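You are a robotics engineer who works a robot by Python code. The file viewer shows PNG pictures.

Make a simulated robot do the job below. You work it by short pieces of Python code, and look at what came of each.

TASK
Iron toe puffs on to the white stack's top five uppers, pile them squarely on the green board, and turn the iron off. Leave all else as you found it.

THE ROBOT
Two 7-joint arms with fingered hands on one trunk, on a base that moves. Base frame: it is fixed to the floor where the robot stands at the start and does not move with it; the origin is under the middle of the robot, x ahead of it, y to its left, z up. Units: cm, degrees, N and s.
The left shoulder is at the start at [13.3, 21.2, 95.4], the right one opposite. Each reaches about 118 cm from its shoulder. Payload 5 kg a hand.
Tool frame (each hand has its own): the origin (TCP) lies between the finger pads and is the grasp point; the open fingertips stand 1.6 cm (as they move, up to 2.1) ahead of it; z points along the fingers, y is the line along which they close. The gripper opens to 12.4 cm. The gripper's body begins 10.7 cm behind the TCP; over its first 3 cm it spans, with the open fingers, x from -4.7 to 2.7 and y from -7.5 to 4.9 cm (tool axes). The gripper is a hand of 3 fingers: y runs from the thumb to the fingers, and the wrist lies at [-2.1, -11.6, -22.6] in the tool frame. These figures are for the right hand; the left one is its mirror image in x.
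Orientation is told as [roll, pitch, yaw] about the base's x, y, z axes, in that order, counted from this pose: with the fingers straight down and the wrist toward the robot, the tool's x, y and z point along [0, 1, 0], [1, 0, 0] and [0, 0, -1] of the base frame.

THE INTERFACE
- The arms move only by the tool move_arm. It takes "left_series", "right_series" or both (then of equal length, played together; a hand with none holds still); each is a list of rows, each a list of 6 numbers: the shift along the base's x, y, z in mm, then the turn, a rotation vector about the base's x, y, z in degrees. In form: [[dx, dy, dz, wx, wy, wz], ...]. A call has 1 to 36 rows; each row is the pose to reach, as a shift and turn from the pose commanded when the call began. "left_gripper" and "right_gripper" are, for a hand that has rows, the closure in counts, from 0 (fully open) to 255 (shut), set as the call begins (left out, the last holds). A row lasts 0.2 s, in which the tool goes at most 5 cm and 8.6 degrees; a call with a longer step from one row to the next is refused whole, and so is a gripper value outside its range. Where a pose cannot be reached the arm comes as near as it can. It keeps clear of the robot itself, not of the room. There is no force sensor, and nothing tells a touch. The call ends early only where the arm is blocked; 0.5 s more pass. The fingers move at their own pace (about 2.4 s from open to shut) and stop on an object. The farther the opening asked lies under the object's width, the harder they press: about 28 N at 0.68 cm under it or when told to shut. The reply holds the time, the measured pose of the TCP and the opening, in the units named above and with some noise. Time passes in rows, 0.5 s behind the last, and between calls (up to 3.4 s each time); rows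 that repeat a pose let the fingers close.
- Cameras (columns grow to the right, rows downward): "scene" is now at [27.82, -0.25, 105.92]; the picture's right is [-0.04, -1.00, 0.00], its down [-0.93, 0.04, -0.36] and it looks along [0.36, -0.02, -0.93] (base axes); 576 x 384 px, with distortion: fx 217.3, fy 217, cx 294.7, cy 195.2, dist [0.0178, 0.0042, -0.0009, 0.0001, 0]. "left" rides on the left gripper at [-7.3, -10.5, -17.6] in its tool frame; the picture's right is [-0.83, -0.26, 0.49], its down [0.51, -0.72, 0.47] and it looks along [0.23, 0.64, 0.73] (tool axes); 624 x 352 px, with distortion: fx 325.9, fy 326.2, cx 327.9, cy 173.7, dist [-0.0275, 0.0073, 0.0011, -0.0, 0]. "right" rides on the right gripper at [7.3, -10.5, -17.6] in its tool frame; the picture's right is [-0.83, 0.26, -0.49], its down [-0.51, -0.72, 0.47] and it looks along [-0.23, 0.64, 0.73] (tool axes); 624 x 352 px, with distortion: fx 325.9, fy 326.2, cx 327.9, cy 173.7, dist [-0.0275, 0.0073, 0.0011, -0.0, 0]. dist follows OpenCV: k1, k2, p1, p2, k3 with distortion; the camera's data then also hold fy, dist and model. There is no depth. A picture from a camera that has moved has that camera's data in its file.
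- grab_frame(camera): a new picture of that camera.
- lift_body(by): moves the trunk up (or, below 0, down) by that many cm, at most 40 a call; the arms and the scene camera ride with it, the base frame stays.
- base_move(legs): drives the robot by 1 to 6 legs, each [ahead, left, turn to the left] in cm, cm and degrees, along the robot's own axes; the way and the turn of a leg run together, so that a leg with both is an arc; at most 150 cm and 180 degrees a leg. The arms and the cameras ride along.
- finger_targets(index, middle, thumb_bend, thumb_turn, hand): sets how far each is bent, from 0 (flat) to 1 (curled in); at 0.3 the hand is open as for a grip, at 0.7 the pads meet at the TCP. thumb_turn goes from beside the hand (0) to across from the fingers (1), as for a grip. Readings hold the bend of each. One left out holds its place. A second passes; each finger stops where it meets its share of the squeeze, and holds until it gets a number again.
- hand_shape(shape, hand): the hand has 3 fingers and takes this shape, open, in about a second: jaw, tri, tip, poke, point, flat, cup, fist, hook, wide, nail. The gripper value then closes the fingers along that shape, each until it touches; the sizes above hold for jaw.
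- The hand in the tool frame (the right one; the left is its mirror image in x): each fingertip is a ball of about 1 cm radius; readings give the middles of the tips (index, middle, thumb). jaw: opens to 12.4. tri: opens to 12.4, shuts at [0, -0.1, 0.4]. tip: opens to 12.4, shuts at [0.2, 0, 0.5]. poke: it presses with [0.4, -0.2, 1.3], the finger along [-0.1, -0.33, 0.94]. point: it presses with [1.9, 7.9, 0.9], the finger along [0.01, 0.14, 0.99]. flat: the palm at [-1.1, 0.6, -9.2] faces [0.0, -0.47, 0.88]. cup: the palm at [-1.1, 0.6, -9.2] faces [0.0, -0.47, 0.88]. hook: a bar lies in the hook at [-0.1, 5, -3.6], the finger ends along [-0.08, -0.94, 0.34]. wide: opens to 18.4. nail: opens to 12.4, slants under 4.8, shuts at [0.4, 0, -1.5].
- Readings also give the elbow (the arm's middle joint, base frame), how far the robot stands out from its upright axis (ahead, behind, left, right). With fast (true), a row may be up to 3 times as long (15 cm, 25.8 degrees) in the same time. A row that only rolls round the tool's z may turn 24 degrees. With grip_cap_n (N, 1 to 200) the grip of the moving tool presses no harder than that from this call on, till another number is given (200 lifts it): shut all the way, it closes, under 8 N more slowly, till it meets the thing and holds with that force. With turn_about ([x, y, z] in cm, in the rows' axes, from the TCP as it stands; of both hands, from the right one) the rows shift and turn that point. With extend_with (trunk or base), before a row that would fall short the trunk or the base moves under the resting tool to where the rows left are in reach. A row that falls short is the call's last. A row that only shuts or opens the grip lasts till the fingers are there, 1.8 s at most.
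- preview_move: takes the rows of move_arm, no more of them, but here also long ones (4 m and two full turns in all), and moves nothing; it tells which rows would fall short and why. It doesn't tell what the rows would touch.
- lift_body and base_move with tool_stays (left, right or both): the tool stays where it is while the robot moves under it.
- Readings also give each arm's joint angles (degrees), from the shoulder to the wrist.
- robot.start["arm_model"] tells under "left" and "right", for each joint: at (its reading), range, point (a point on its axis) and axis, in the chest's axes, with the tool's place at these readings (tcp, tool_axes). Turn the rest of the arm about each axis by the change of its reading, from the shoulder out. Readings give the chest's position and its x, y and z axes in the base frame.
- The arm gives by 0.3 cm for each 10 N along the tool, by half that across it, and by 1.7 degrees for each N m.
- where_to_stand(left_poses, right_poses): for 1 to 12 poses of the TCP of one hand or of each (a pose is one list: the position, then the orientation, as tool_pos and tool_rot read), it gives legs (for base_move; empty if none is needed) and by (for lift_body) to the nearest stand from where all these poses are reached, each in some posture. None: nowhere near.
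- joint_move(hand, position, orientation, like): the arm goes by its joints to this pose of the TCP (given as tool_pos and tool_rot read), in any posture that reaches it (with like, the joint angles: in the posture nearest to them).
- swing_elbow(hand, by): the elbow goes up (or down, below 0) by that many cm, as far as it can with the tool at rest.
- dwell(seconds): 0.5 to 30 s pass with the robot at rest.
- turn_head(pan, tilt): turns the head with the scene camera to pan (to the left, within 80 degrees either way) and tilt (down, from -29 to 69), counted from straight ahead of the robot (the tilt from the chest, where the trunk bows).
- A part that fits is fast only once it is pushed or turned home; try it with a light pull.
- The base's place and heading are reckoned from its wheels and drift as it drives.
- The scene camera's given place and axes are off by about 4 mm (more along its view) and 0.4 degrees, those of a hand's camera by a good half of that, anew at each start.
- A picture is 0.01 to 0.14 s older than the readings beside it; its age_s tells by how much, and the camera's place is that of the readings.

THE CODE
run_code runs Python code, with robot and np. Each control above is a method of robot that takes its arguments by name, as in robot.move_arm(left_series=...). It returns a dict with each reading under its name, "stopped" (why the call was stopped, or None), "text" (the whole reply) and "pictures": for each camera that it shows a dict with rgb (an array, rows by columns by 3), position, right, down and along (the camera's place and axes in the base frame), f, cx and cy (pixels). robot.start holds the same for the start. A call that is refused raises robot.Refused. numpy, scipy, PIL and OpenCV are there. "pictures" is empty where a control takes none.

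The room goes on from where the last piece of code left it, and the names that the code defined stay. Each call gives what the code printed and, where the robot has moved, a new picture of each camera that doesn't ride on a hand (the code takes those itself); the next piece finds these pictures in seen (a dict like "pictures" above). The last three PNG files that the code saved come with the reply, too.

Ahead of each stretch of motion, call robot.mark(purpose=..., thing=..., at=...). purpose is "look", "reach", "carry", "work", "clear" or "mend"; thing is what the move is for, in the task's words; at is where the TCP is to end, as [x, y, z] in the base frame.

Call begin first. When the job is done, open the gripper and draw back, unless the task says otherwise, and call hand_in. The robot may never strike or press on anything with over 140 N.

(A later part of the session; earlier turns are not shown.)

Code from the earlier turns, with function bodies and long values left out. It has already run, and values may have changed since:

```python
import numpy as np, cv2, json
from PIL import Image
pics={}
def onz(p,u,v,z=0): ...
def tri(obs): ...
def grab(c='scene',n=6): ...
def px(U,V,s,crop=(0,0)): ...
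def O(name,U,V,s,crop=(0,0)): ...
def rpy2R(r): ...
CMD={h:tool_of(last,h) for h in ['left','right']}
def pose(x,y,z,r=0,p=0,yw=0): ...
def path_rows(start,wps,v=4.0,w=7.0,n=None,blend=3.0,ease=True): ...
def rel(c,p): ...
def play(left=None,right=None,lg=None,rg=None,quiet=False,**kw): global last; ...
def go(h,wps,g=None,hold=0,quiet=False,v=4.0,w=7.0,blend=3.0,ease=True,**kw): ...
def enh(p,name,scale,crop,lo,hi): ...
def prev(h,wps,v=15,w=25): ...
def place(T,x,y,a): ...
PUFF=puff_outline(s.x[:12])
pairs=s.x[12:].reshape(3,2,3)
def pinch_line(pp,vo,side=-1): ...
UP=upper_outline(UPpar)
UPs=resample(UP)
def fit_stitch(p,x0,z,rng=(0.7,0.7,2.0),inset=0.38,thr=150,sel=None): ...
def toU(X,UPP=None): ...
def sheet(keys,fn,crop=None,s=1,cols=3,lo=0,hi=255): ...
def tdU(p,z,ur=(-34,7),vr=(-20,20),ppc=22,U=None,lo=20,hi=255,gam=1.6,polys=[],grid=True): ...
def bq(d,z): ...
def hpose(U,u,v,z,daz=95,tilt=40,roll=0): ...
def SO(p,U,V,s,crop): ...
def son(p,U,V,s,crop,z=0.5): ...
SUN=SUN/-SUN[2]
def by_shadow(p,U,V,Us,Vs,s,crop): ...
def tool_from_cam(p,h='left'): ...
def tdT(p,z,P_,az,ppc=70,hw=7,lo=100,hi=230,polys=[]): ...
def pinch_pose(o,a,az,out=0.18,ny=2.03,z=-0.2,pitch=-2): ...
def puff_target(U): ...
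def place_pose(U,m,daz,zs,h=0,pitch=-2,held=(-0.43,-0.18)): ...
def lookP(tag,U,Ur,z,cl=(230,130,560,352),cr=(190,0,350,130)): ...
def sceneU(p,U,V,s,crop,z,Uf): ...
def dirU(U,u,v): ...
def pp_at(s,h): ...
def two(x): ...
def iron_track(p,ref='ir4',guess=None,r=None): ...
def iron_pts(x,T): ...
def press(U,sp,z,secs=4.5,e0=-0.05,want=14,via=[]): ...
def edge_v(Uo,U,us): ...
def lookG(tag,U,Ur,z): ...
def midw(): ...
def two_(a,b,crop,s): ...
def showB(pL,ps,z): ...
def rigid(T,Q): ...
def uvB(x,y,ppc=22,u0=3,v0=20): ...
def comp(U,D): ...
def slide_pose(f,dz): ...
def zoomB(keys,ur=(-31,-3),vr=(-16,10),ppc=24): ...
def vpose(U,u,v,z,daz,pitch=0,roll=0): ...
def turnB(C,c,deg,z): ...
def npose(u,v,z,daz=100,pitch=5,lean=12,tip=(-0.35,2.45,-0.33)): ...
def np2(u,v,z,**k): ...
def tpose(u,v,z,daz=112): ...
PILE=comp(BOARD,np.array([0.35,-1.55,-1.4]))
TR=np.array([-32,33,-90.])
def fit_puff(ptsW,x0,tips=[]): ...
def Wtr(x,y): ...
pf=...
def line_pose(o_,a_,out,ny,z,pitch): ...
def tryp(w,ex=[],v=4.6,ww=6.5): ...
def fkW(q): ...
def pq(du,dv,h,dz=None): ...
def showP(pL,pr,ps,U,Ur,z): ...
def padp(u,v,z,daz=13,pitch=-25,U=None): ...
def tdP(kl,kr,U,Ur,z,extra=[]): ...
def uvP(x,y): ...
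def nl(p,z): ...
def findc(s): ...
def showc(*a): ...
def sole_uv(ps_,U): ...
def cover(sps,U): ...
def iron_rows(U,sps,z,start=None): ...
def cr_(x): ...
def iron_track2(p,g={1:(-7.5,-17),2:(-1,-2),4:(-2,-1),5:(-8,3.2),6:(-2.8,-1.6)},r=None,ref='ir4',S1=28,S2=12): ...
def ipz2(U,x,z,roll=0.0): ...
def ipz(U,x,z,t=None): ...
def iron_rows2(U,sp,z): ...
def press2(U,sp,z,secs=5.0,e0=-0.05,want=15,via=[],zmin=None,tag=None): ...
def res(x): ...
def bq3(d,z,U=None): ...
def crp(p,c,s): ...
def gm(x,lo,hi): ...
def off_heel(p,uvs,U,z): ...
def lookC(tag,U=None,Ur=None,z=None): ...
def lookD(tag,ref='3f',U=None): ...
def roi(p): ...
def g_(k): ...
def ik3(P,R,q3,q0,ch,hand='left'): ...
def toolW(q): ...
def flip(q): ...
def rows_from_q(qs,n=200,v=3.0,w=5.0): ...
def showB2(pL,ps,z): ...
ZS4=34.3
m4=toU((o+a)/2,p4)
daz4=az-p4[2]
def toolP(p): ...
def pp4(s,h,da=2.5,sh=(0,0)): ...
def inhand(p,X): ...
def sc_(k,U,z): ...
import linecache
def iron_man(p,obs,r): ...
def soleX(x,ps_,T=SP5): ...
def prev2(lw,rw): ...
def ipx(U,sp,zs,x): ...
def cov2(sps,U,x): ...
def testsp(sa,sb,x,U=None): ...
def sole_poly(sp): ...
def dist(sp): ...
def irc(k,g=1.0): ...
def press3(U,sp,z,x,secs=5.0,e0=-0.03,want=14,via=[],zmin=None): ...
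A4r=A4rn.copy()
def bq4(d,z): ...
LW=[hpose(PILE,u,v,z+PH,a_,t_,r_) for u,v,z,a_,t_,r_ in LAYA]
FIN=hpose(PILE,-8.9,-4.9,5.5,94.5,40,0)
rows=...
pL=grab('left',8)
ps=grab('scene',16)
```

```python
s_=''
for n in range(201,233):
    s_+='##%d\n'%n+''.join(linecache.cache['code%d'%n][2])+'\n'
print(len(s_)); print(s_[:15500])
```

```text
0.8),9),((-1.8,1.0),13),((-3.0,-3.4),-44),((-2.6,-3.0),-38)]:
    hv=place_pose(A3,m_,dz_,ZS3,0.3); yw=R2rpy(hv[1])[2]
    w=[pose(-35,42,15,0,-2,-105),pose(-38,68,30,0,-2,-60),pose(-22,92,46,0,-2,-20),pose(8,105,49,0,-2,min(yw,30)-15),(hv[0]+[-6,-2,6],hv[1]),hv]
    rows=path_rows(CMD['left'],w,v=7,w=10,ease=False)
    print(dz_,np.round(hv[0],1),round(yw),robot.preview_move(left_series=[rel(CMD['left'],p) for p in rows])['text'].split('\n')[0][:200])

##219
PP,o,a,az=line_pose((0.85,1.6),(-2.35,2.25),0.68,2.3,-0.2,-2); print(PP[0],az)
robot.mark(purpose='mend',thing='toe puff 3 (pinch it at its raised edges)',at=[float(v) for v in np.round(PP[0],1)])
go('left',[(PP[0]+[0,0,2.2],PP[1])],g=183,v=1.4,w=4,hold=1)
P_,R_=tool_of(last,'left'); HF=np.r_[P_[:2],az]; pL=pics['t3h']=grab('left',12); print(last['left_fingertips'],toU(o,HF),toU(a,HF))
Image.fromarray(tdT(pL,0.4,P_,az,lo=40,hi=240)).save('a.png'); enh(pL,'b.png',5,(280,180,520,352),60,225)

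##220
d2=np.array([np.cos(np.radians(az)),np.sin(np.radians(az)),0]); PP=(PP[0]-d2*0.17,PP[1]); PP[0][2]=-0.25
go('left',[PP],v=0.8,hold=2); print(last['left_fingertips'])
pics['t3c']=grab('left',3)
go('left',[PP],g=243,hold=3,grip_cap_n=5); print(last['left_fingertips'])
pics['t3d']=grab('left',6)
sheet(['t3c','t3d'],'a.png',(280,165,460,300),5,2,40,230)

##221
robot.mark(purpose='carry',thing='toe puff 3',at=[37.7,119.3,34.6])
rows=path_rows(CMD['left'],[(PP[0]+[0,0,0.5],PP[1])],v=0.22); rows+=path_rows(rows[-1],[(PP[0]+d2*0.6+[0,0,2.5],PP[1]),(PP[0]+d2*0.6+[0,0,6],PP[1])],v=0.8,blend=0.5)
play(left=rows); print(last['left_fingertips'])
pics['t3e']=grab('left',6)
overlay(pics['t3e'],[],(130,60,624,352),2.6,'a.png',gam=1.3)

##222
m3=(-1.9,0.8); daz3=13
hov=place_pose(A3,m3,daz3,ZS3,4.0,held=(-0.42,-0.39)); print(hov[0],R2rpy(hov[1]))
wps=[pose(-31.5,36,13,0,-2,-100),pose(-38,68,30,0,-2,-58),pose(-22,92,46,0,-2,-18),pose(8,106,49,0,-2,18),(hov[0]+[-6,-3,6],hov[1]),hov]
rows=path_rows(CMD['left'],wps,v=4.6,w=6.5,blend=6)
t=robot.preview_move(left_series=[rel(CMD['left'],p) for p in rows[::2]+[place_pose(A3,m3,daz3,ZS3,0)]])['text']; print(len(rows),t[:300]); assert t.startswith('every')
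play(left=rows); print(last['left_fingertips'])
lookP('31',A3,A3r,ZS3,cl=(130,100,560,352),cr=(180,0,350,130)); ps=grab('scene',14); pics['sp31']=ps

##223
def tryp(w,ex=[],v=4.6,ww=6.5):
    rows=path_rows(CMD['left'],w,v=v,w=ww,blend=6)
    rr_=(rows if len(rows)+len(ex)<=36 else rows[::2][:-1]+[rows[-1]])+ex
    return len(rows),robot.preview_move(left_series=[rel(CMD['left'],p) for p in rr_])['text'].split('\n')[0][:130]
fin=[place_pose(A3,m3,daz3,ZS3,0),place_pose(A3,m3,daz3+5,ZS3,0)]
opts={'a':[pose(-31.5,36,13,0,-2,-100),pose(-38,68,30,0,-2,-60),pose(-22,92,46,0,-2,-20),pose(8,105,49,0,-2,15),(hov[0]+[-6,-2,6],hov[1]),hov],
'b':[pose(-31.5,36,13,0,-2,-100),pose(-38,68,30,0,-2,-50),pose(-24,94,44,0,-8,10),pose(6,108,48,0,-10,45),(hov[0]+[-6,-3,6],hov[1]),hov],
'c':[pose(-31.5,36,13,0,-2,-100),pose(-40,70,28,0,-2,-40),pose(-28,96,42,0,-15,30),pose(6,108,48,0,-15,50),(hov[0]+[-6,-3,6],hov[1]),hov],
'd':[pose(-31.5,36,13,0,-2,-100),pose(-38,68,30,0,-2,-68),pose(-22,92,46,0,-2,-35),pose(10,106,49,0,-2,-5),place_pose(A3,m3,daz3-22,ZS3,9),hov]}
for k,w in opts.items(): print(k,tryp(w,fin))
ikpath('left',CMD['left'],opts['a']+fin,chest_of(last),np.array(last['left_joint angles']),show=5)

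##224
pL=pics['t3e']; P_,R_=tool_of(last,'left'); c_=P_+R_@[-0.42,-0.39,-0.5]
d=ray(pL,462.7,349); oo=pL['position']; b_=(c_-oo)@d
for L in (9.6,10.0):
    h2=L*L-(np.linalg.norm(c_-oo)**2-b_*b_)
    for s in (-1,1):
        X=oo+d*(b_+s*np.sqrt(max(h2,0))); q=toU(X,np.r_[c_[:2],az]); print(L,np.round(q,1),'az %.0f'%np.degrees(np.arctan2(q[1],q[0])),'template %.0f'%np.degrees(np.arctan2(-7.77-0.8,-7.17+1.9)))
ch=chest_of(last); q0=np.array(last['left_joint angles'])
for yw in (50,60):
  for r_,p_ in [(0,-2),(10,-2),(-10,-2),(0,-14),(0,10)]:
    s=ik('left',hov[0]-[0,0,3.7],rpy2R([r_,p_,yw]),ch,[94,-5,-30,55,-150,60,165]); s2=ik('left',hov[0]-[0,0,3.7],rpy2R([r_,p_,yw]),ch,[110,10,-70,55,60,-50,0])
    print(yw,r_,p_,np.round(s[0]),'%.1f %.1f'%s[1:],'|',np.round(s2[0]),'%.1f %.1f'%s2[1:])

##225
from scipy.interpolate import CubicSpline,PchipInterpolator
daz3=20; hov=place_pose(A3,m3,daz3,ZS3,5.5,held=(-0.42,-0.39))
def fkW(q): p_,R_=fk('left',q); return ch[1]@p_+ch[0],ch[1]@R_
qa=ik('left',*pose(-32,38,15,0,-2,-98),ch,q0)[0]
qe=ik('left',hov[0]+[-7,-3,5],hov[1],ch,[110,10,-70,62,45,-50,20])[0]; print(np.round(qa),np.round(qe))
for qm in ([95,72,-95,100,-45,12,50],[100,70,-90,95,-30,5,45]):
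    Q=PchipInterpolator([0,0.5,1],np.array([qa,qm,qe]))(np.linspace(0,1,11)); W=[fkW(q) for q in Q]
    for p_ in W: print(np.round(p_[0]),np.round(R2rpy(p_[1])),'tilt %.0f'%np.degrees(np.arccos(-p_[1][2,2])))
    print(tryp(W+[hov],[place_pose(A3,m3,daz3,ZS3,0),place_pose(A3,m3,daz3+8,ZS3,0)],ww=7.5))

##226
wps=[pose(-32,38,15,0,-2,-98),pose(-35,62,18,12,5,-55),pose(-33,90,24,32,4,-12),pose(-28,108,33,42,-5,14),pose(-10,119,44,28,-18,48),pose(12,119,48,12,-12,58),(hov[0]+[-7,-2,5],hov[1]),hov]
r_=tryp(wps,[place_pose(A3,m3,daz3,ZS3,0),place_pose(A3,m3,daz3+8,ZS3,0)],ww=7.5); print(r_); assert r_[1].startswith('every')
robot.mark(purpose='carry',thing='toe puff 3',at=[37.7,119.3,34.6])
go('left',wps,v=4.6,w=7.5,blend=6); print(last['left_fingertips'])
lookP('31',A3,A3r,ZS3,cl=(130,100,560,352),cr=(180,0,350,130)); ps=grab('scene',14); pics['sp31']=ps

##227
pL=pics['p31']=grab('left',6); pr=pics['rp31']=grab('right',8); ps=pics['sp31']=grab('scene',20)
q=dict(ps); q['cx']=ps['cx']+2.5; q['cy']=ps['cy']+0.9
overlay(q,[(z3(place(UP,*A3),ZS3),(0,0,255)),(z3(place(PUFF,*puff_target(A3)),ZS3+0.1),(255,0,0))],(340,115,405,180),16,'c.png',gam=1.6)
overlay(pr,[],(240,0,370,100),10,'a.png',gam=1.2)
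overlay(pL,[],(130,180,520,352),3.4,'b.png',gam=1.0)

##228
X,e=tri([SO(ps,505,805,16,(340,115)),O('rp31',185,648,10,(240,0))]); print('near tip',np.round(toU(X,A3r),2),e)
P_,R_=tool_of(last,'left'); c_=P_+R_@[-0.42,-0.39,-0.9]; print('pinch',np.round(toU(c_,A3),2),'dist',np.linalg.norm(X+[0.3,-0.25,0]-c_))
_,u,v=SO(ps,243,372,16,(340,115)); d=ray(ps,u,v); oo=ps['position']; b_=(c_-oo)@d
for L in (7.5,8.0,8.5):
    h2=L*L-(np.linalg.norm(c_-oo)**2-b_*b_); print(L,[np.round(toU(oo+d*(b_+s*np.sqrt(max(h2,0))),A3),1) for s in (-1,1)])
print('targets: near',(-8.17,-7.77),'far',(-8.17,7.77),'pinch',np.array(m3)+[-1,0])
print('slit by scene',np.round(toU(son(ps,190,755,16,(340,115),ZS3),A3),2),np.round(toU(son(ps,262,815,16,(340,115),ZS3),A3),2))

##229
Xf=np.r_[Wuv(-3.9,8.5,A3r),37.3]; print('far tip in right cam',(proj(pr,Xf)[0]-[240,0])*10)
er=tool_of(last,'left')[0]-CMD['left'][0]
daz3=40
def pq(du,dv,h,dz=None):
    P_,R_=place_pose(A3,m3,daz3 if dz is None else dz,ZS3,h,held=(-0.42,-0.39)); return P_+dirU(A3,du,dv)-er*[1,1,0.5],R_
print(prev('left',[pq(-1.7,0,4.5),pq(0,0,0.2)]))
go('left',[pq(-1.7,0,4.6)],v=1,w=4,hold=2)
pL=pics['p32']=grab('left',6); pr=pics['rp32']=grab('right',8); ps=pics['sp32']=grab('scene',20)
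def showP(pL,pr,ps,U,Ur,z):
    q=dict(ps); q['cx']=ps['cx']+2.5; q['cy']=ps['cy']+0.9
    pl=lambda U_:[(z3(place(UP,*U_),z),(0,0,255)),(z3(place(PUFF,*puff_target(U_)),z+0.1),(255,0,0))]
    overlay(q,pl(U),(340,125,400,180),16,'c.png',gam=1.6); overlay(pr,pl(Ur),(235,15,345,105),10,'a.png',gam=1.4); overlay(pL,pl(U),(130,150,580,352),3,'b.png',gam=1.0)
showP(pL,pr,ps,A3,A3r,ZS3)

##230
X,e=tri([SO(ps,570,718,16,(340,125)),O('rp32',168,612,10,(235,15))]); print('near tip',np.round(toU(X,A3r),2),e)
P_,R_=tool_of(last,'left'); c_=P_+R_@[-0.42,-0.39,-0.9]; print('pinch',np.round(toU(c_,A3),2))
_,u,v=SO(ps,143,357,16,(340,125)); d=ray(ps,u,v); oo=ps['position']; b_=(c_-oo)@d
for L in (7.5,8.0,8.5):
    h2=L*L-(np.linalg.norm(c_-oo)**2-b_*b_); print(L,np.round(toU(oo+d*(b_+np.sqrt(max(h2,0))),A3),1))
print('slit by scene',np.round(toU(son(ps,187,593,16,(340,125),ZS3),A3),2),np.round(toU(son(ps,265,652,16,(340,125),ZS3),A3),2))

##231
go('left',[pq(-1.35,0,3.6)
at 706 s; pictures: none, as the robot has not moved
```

```python
i=s_.index('##218'); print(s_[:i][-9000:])
Image.fromarray(np.vstack([np.hstack([tdU(pics[k],0.3,ur=(-14,14),vr=(-14,14),ppc=22,U=TR,lo=40,hi=235,gam=1.2) for k in kk]) for kk in (('t3a','t3b','t3f'),('t3g','t3h','t3e'))])).save('a.png')
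ps=pics['sl4c']; Image.fromarray(gm(crp(ps,(115,350,215,384),14),40,255)).save('b.png')
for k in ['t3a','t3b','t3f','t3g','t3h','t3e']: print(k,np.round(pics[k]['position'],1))
```

```text
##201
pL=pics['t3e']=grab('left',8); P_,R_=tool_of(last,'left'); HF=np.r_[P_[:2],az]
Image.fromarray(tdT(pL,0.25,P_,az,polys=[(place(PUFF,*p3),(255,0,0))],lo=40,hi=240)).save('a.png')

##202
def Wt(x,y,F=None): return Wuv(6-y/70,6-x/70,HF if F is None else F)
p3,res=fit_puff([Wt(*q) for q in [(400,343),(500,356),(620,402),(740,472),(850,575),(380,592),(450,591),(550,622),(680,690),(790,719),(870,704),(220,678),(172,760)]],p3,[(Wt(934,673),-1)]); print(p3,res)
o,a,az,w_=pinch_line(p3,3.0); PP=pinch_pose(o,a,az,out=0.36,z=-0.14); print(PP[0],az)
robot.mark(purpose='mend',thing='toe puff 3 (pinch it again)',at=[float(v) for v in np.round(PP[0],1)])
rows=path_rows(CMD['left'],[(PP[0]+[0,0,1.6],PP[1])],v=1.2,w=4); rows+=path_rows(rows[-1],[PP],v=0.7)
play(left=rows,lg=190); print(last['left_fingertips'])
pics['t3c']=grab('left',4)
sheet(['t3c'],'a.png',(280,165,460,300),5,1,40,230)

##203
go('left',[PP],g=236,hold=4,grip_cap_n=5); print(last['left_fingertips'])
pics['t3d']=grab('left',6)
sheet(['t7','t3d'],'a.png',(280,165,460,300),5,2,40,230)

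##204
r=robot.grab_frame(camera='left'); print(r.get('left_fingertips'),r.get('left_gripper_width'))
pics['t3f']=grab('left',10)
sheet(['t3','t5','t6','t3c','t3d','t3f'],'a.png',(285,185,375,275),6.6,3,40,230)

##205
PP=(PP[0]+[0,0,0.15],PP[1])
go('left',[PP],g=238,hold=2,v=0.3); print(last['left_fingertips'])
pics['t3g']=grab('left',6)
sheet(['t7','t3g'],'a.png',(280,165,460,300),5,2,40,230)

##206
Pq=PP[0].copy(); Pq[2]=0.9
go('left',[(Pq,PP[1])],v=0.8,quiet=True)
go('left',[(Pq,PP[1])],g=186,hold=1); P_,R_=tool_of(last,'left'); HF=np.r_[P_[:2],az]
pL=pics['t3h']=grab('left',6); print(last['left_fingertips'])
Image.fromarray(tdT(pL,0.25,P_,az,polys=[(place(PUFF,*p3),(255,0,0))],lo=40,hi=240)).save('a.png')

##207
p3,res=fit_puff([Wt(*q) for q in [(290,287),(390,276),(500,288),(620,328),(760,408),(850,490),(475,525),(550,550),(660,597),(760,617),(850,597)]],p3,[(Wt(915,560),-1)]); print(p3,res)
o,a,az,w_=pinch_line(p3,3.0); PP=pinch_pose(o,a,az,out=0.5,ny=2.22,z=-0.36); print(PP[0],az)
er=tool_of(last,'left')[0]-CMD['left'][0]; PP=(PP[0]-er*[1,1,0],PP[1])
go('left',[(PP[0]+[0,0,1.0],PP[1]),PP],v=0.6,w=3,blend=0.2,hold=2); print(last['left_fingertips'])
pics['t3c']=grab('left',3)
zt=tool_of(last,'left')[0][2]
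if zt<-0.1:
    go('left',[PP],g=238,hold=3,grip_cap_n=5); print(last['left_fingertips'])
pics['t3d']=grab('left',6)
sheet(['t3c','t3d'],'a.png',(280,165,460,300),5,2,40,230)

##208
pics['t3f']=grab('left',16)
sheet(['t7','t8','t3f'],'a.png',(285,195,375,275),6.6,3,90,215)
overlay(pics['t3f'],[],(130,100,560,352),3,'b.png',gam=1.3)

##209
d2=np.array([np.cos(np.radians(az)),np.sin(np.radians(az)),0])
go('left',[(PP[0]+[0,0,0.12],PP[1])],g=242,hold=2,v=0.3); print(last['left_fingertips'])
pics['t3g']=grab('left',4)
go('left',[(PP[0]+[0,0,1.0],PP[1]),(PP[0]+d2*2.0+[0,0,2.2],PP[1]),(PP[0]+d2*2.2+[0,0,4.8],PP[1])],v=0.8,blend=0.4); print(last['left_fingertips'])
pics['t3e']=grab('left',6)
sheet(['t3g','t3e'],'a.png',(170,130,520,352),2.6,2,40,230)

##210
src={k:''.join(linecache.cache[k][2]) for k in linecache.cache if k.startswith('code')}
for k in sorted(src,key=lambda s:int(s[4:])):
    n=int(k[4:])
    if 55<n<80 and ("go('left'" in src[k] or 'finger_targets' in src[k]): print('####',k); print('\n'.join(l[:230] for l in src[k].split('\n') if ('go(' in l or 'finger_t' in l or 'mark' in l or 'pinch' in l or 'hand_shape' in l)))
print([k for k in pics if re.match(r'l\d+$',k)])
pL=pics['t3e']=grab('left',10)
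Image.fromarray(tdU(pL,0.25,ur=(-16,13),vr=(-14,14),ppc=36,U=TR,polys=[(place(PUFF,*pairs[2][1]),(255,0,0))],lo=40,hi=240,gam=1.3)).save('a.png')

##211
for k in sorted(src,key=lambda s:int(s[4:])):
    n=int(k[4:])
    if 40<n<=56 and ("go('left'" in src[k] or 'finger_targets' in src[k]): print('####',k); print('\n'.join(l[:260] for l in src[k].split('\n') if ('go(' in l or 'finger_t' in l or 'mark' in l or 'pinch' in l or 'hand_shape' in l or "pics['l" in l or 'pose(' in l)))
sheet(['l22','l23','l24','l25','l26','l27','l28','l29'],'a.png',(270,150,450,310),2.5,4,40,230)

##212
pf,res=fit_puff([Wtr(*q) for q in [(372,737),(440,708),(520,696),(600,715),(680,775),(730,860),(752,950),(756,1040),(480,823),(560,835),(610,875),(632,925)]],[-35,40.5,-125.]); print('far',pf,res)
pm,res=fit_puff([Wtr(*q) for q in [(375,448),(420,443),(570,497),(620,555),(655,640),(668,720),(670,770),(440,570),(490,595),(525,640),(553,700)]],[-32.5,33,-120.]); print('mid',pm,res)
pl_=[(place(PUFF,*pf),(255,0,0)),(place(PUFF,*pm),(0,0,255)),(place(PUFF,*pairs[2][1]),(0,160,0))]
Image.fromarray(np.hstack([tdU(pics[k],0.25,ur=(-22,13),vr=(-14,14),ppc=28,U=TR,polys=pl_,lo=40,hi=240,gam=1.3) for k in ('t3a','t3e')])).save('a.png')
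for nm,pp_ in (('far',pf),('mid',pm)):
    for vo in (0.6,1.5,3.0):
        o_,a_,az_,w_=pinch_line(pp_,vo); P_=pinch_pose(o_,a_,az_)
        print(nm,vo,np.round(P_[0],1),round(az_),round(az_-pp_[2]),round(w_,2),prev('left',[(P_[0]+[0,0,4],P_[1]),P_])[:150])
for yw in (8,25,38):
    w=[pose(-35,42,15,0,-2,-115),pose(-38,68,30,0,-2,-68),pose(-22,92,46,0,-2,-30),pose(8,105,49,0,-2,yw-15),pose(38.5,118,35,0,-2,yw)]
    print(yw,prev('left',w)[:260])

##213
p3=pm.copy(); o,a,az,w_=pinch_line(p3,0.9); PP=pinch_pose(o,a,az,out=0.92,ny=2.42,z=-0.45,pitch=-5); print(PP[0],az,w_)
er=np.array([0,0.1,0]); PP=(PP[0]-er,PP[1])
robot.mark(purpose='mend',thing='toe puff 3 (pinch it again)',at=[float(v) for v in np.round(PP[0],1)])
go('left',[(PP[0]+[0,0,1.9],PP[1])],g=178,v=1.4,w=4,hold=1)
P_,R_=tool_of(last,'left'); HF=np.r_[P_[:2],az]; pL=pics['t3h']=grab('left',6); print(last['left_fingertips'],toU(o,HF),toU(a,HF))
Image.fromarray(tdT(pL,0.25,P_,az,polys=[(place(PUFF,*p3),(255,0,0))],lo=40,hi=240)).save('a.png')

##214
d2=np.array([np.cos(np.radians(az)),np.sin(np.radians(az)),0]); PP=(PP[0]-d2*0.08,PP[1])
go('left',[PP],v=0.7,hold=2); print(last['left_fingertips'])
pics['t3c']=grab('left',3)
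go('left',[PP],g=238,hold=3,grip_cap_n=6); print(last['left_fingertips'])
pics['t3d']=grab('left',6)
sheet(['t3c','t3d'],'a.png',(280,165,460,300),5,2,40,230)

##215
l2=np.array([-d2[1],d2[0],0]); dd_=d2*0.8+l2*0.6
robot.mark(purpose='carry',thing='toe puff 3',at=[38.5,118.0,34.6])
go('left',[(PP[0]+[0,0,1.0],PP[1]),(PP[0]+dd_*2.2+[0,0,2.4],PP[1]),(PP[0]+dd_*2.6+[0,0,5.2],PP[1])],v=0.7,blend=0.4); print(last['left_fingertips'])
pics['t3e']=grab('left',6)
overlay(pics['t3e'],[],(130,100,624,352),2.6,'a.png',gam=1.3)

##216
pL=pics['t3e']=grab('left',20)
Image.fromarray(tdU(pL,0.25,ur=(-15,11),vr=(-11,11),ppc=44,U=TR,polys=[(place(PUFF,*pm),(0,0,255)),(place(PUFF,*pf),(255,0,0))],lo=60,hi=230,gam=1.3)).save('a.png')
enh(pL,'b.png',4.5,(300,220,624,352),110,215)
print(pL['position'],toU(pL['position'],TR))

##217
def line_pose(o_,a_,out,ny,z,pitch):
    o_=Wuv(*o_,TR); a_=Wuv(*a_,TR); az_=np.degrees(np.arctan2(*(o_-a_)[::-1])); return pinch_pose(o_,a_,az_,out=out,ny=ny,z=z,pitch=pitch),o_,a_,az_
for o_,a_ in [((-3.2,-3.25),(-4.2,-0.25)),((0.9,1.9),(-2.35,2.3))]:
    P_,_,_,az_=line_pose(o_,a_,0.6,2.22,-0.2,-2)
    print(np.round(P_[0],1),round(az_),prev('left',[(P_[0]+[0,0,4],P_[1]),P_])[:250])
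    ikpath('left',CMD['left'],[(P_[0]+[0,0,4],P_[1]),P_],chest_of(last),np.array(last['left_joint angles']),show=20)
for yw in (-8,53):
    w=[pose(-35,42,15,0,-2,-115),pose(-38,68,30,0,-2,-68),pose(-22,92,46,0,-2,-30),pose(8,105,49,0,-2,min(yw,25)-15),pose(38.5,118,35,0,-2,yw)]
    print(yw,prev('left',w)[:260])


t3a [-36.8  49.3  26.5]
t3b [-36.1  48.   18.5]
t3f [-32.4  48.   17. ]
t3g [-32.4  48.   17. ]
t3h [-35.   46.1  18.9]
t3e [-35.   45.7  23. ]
at 706 s; pictures: a.png, b.png
```

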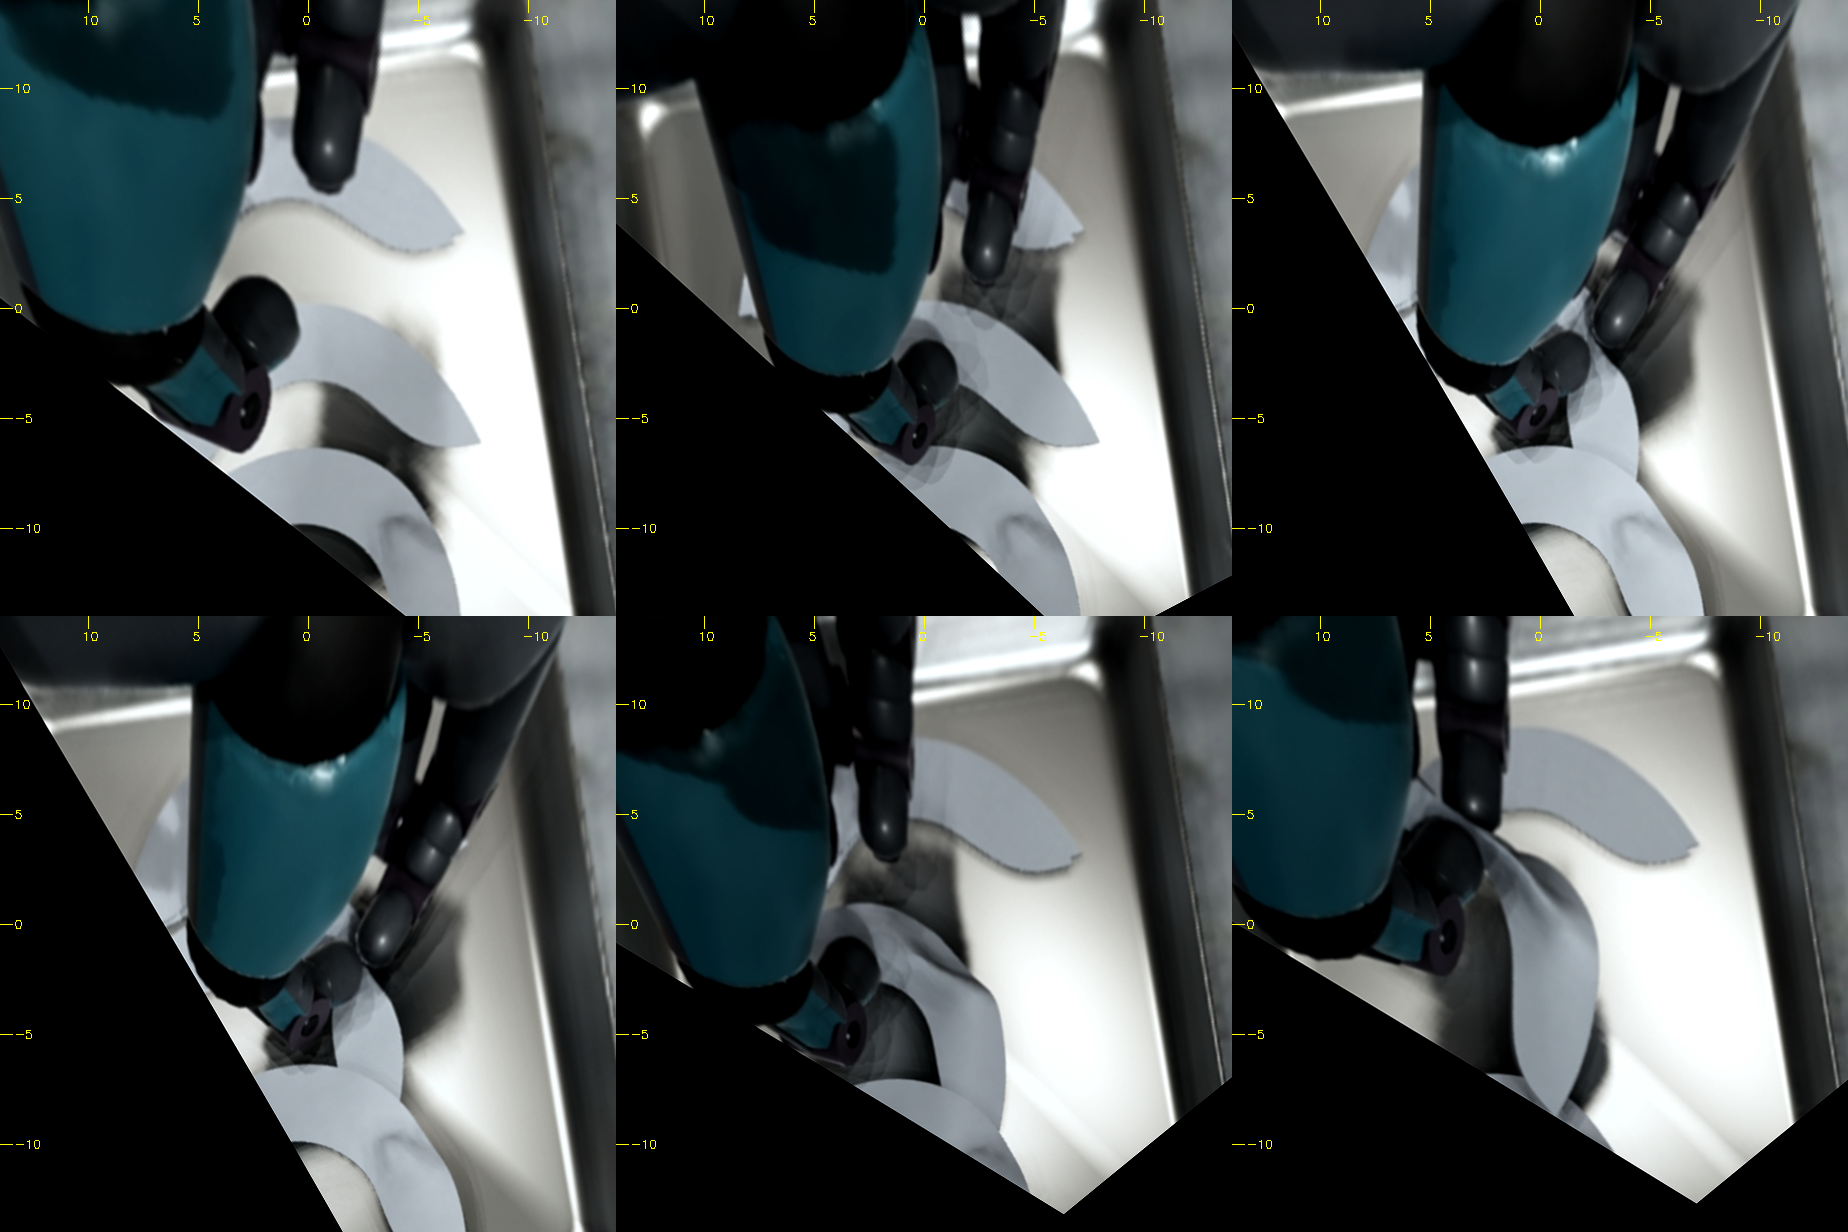

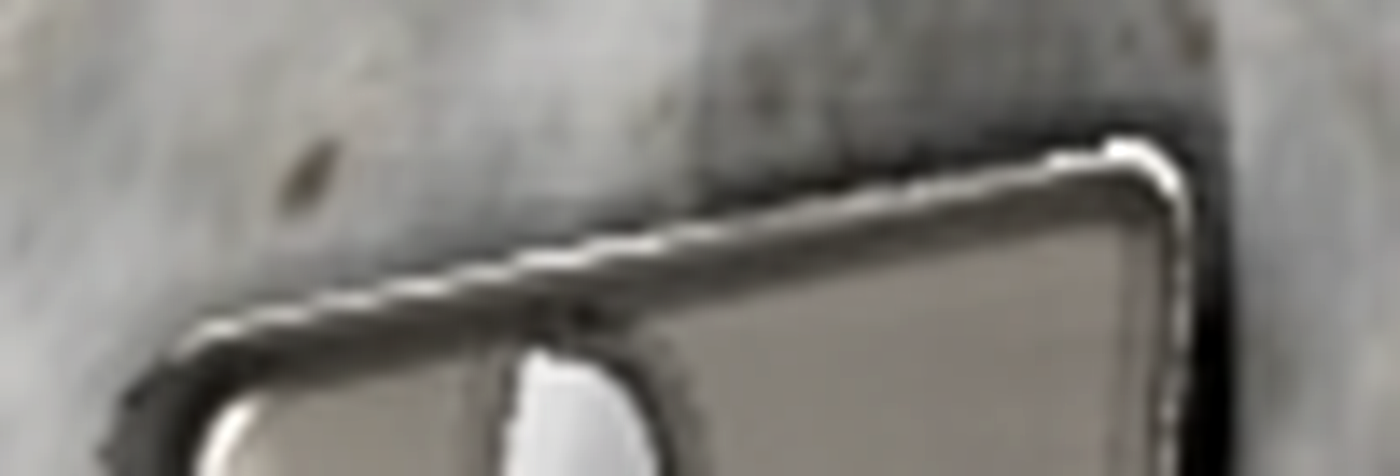

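```python
print(pf,pairs[2][0],m4,daz4)
w0=[pose(-46,75,20,0,28,-90),pose(-38,52,14,0,5,-108)]
for nm,pp_ in (('far',pf),('near',np.array(pairs[2][0]))):
    for vo in (0.3,1.5,3.0,4.5):
        o_,a_,az_,w_=pinch_line(pp_,vo); P_=pinch_pose(o_,a_,az_)
        print(nm,vo,np.round(P_[0],1),round(az_),round(az_-pp_[2]),round(w_,2),prev('left',w0+[(P_[0]+[0,0,5],P_[1]),P_],v=8,w=12)[:130])
pr=grab('right',40); pics['rs5']=pr; ZS5=34.1
A5r,sc,md=fit_stitch(pr,A4r,ZS5,rng=(0.9,0.9,3)); print(A5r,sc,md)
A5t,sc,md=fit_stitch(pr,A4r,ZS5,rng=(0.9,0.9,3),sel=UPs[:,0]>-18); print(A5t,sc,md)
Image.fromarray(np.hstack([tdU(p_,z_,ur=(-24,3),vr=(-14,13),ppc=34,U=U_,polys=[(place(UP,*U_),(255,0,0))],lo=170,hi=255,gam=1.5) for p_,z_,U_ in ((pr,ZS5,A5r),(pics['rk4'],ZS4,A4r))])).save('a.png')
```

```text
[ -34.84   39.96 -114.62] [-29.81  24.67 -74.99] [-2.24 -2.2 ] -29.43284101400353
far 0.3 [-34.1  41.7  -0.2] -117 -2 3.47 9 rows: every row is in reach
far 1.5 [-34.9  42.1  -0.2] -127 -13 3.45 9 rows: every row is in reach
far 3.0 [-35.7  42.9  -0.2] -144 -29 3.37 10 rows: every row is in reach
far 4.5 [-36.4  44.1  -0.2] -157 -42 3.26 11 rows: every row is in reach
near 0.3 [-30.3  26.4  -0.2] -77 -2 3.47 11 rows: every row is in reach
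near 1.5 [-31.2  26.3  -0.2] -88 -13 3.45 11 rows: every row is in reach
near 3.0 [-32.3  26.4  -0.2] -104 -29 3.37 11 rows: every row is in reach
near 4.5 [-33.6  26.9  -0.2] -117 -42 3.26 11 rows: every row is in reach
[ 40.74 119.93  34.6 ] -887.5362394056558 -78.53740381124035
[ 40.82 120.62  35.6 ] -489.79532759082537 -51.481935941955896
at 706 s; pictures: scene, a.png
```

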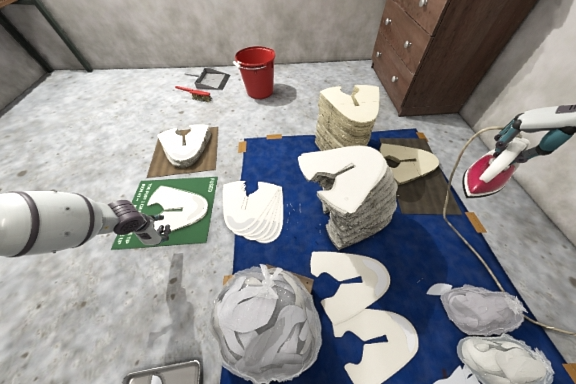

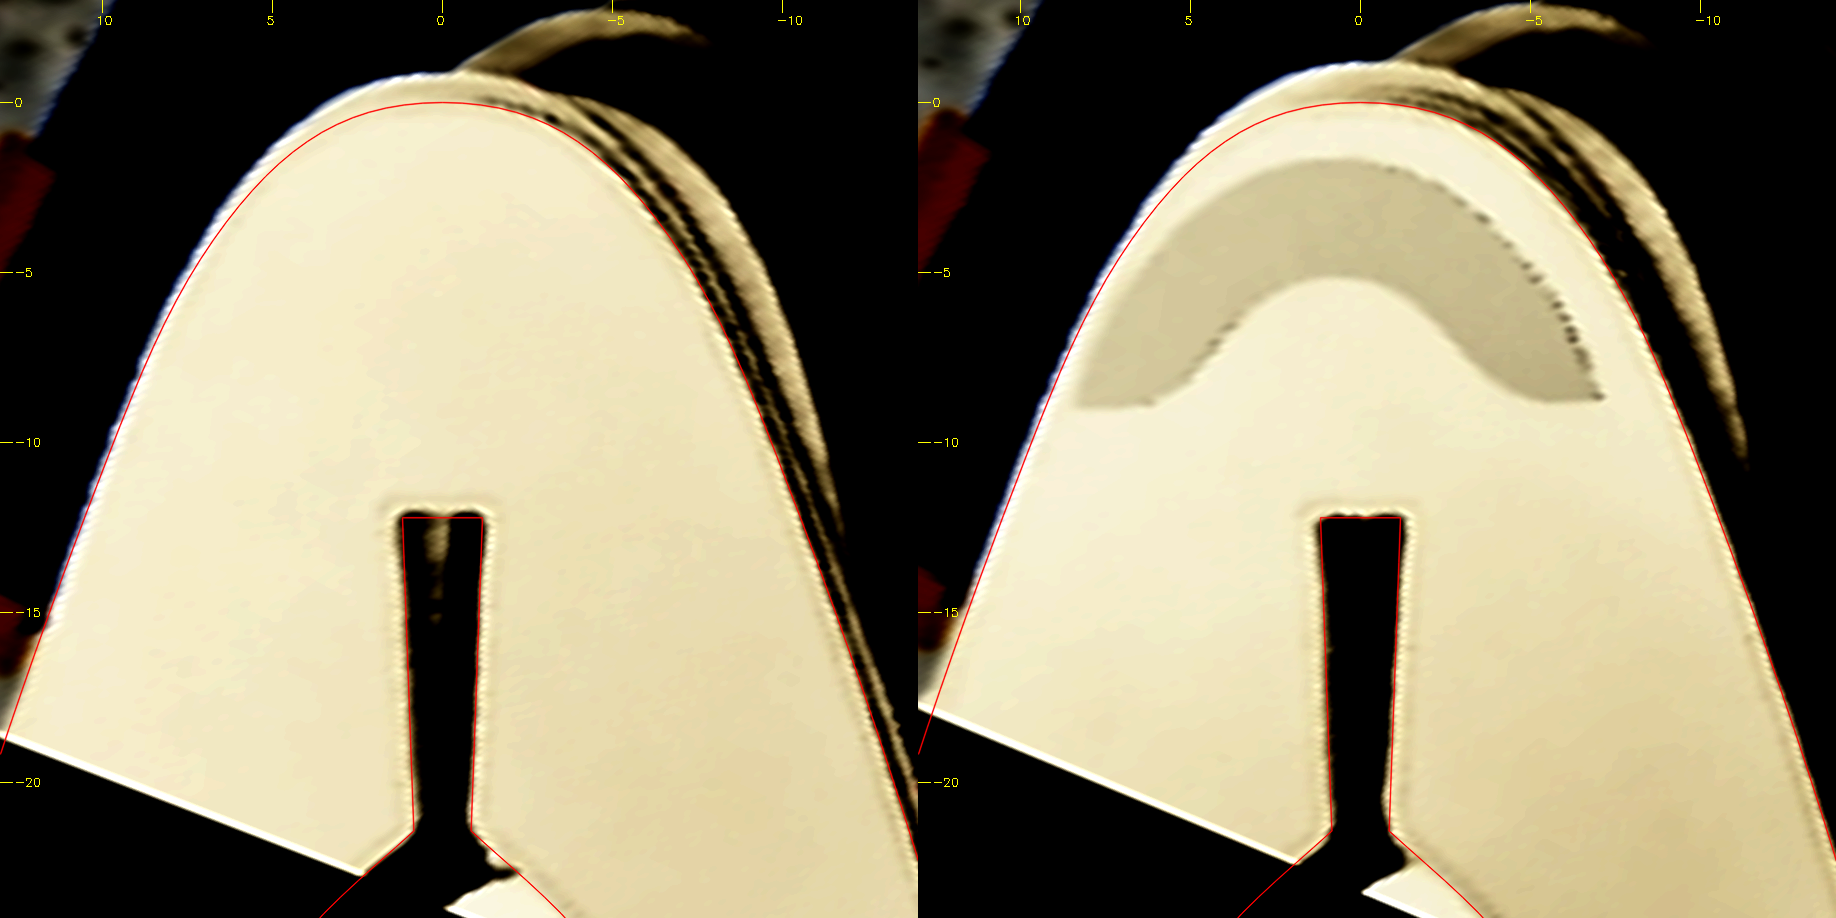

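```python
A5=A5r+[0.28,-0.2,-0.2]
o,a,az,w_=pinch_line(pf,1.8); PP=pinch_pose(o,a,az); print(PP[0],az)
HV=(PP[0]+[0.6,-0.2,9],rpy2R([0,-2,-122]))
w=[pose(-46,75,20,0,28,-92),pose(-38,53,14,0,6,-112),HV]
rows=path_rows(CMD['left'],w,v=4.5,w=8,blend=6)
t=robot.preview_move(left_series=[rel(CMD['left'],p) for p in rows+[PP]])['text']; print(len(rows),t[:100]); assert t.startswith('every')
robot.mark(purpose='reach',thing='toe puff 5',at=[float(v) for v in np.round(PP[0],1)])
last=robot.hand_shape(shape='nail',hand='left')
play(left=rows,lg=186)
pL=grab('left',24); pics['t5a']=pL
pl=[(place(PUFF,*pf),(255,0,0)),(place(PUFF,*pairs[2][0]),(0,0,255))]
Image.fromarray(tdU(pL,0.3,ur=(-20,12),vr=(-14,14),ppc=36,U=np.array(TR),polys=pl,lo=60,hi=240,gam=1.2)).save('a.png')
enh(pL,'b.png',4,(250,80,624,352),70,225)
```

```text
[-35.07  42.25  -0.2 ] -131.48960728954694
16 every row is in reach
left fingertips at the last pose, as now bent (base frame): [[-37.1, 41.4, -0.
left [-34.31, 42.12, 8.78] [0.0, -1.7, -122.1] w 3.42 q [85.8, 67.4, -123.5, 115.2, -131.0, 66.1, 44.0] cmd-err [ 0.16  0.07 -0.02]
right [65.89, 99.15, 50.99] [0.1, 0.1, 135.1] w 0.71 q [-48.6, 104.3, 86.0, 86.8, 116.8, -52.9, -49.9] cmd-err [-0.11  0.15 -0.01]
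t 710.6 base [8.23, 22.49, 85.6] chest [9.43, 37.51, 84.86] stopped None
at 711 s; pictures: scene, a.png, b.png
```

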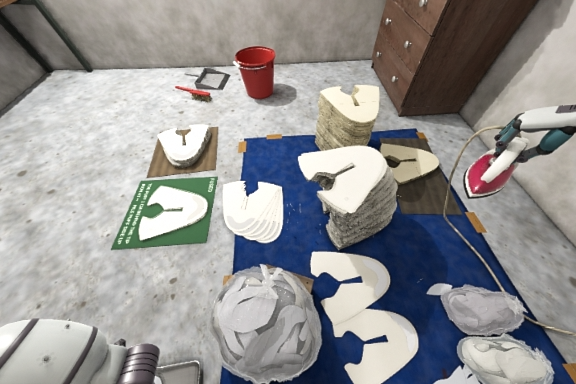

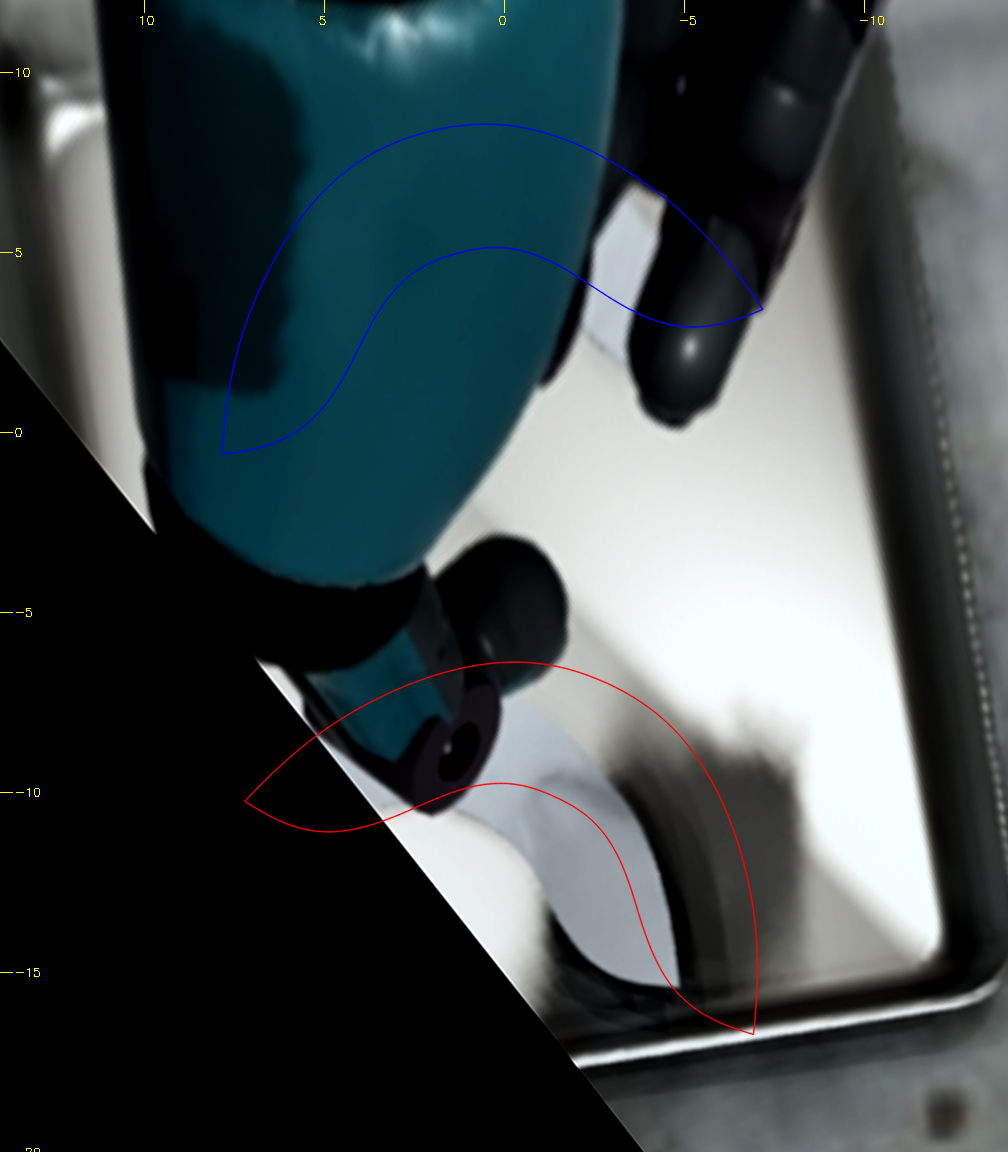

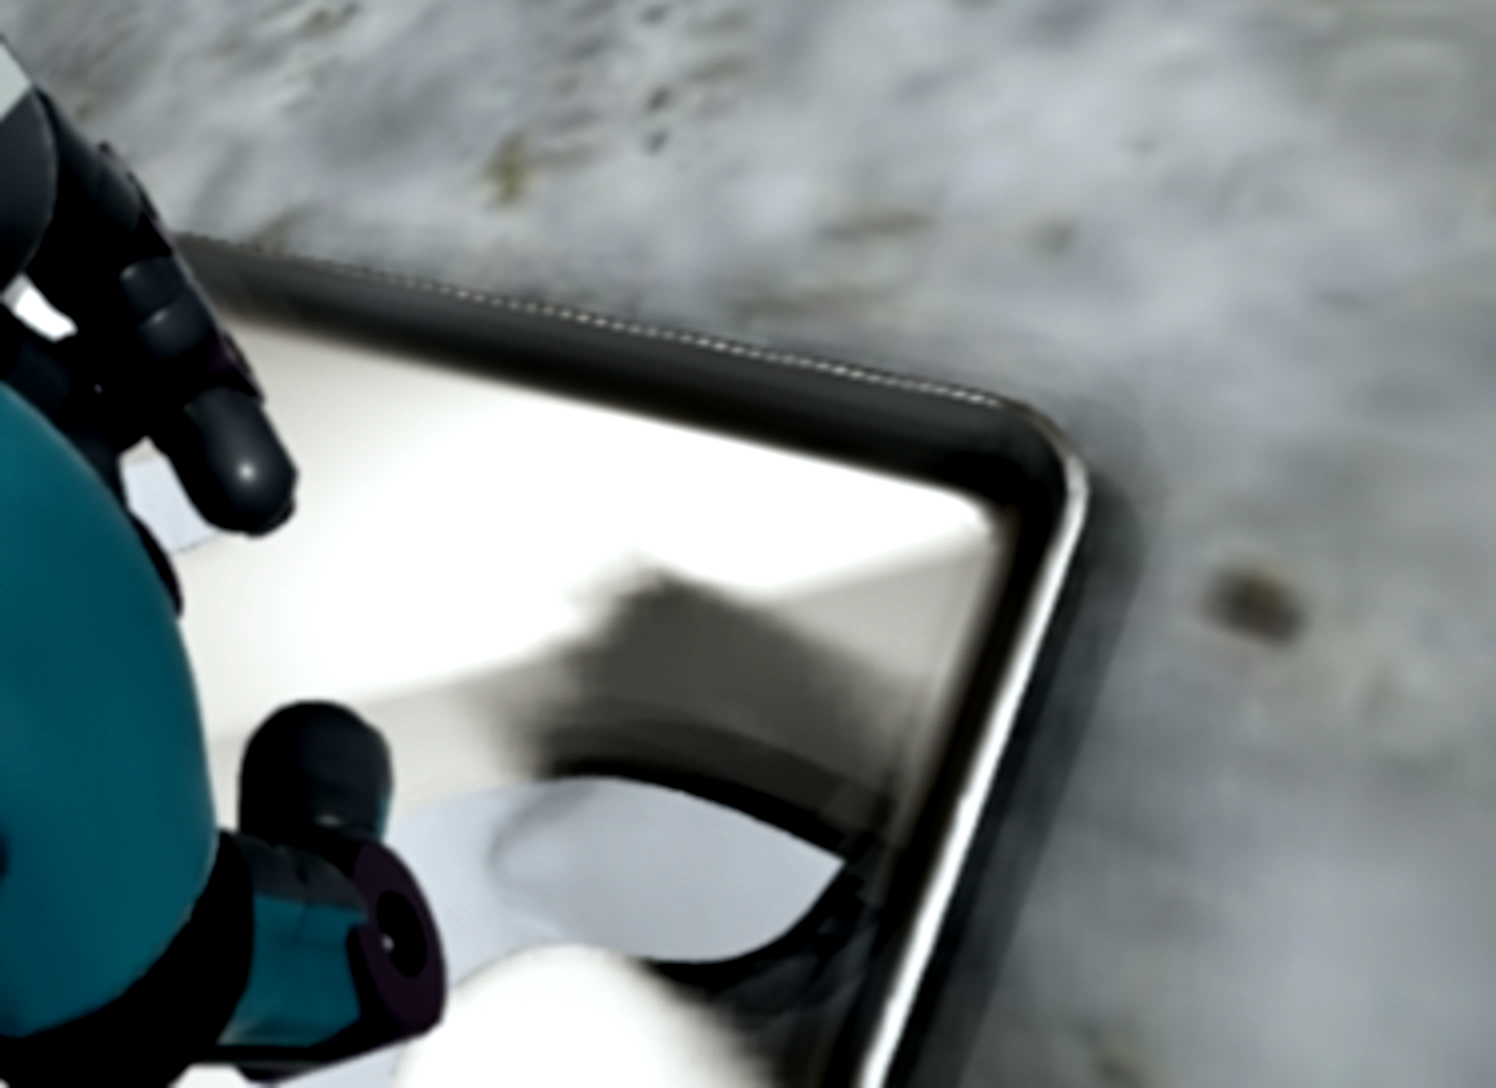

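```python
ps=pics['sl4c']
X,e=tri([SO(ps,528,350,14,(115,350)),O('t5a',845,860,4,(250,80))]); print('tip',np.round(X,2),np.round(toU(X,TR),2),e)
pL=pics['t5a']=grab('left',50)
enh(pL,'b.png',8,(320,230,500,352),20,215)
print(np.round(toU(np.array(pL['position']),TR),1),SUN)
def edge_pts(): return [(400,815),(470,790),(560,778),(640,783),(740,815),(845,860),(800,915),(740,953),(680,962),(600,947),(540,950),(470,978)]
for z_ in (0.25,1.2): print(z_,np.round([toU(onz(pL,*px(a_,b_,4,(250,80)),z_),TR)[:2] for a_,b_ in edge_pts()],1).tolist())
Image.fromarray(np.hstack([tdU(q_,z_,ur=(-20,-4),vr=(-9,9),ppc=45,U=np.array(TR),lo=30,hi=240,gam=1.0) for q_,z_ in ((pL,0.25),(dict(ps,cx=ps['cx']+2.5,cy=ps['cy']+0.9),0.25))])).save('a.png')
```

```text
tip [-36.67  49.11   2.64] [-16.11  -4.67   2.64] [array([-0.2,  0.3]), array([0.7, 0.9])]
[-22.3  -2.8  25.9] [ 0.35 -0.7  -1.  ]
0.25 [[-7.3, -0.6], [-8.4, -1.9], [-10.0, -3.2], [-11.5, -4.0], [-13.4, -4.6], [-15.4, -4.9], [-15.2, -3.6], [-14.7, -2.5], [-13.9, -1.7], [-12.5, -1.0], [-11.5, -0.3], [-10.7, 1.0]]
1.2 [[-7.9, -0.7], [-8.9, -1.9], [-10.4, -3.2], [-11.9, -4.0], [-13.8, -4.5], [-15.7, -4.8], [-15.5, -3.6], [-15.0, -2.5], [-14.2, -1.7], [-12.9, -1.1], [-11.9, -0.4], [-11.1, 0.9]]
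at 711 s; pictures: b.png, a.png
```

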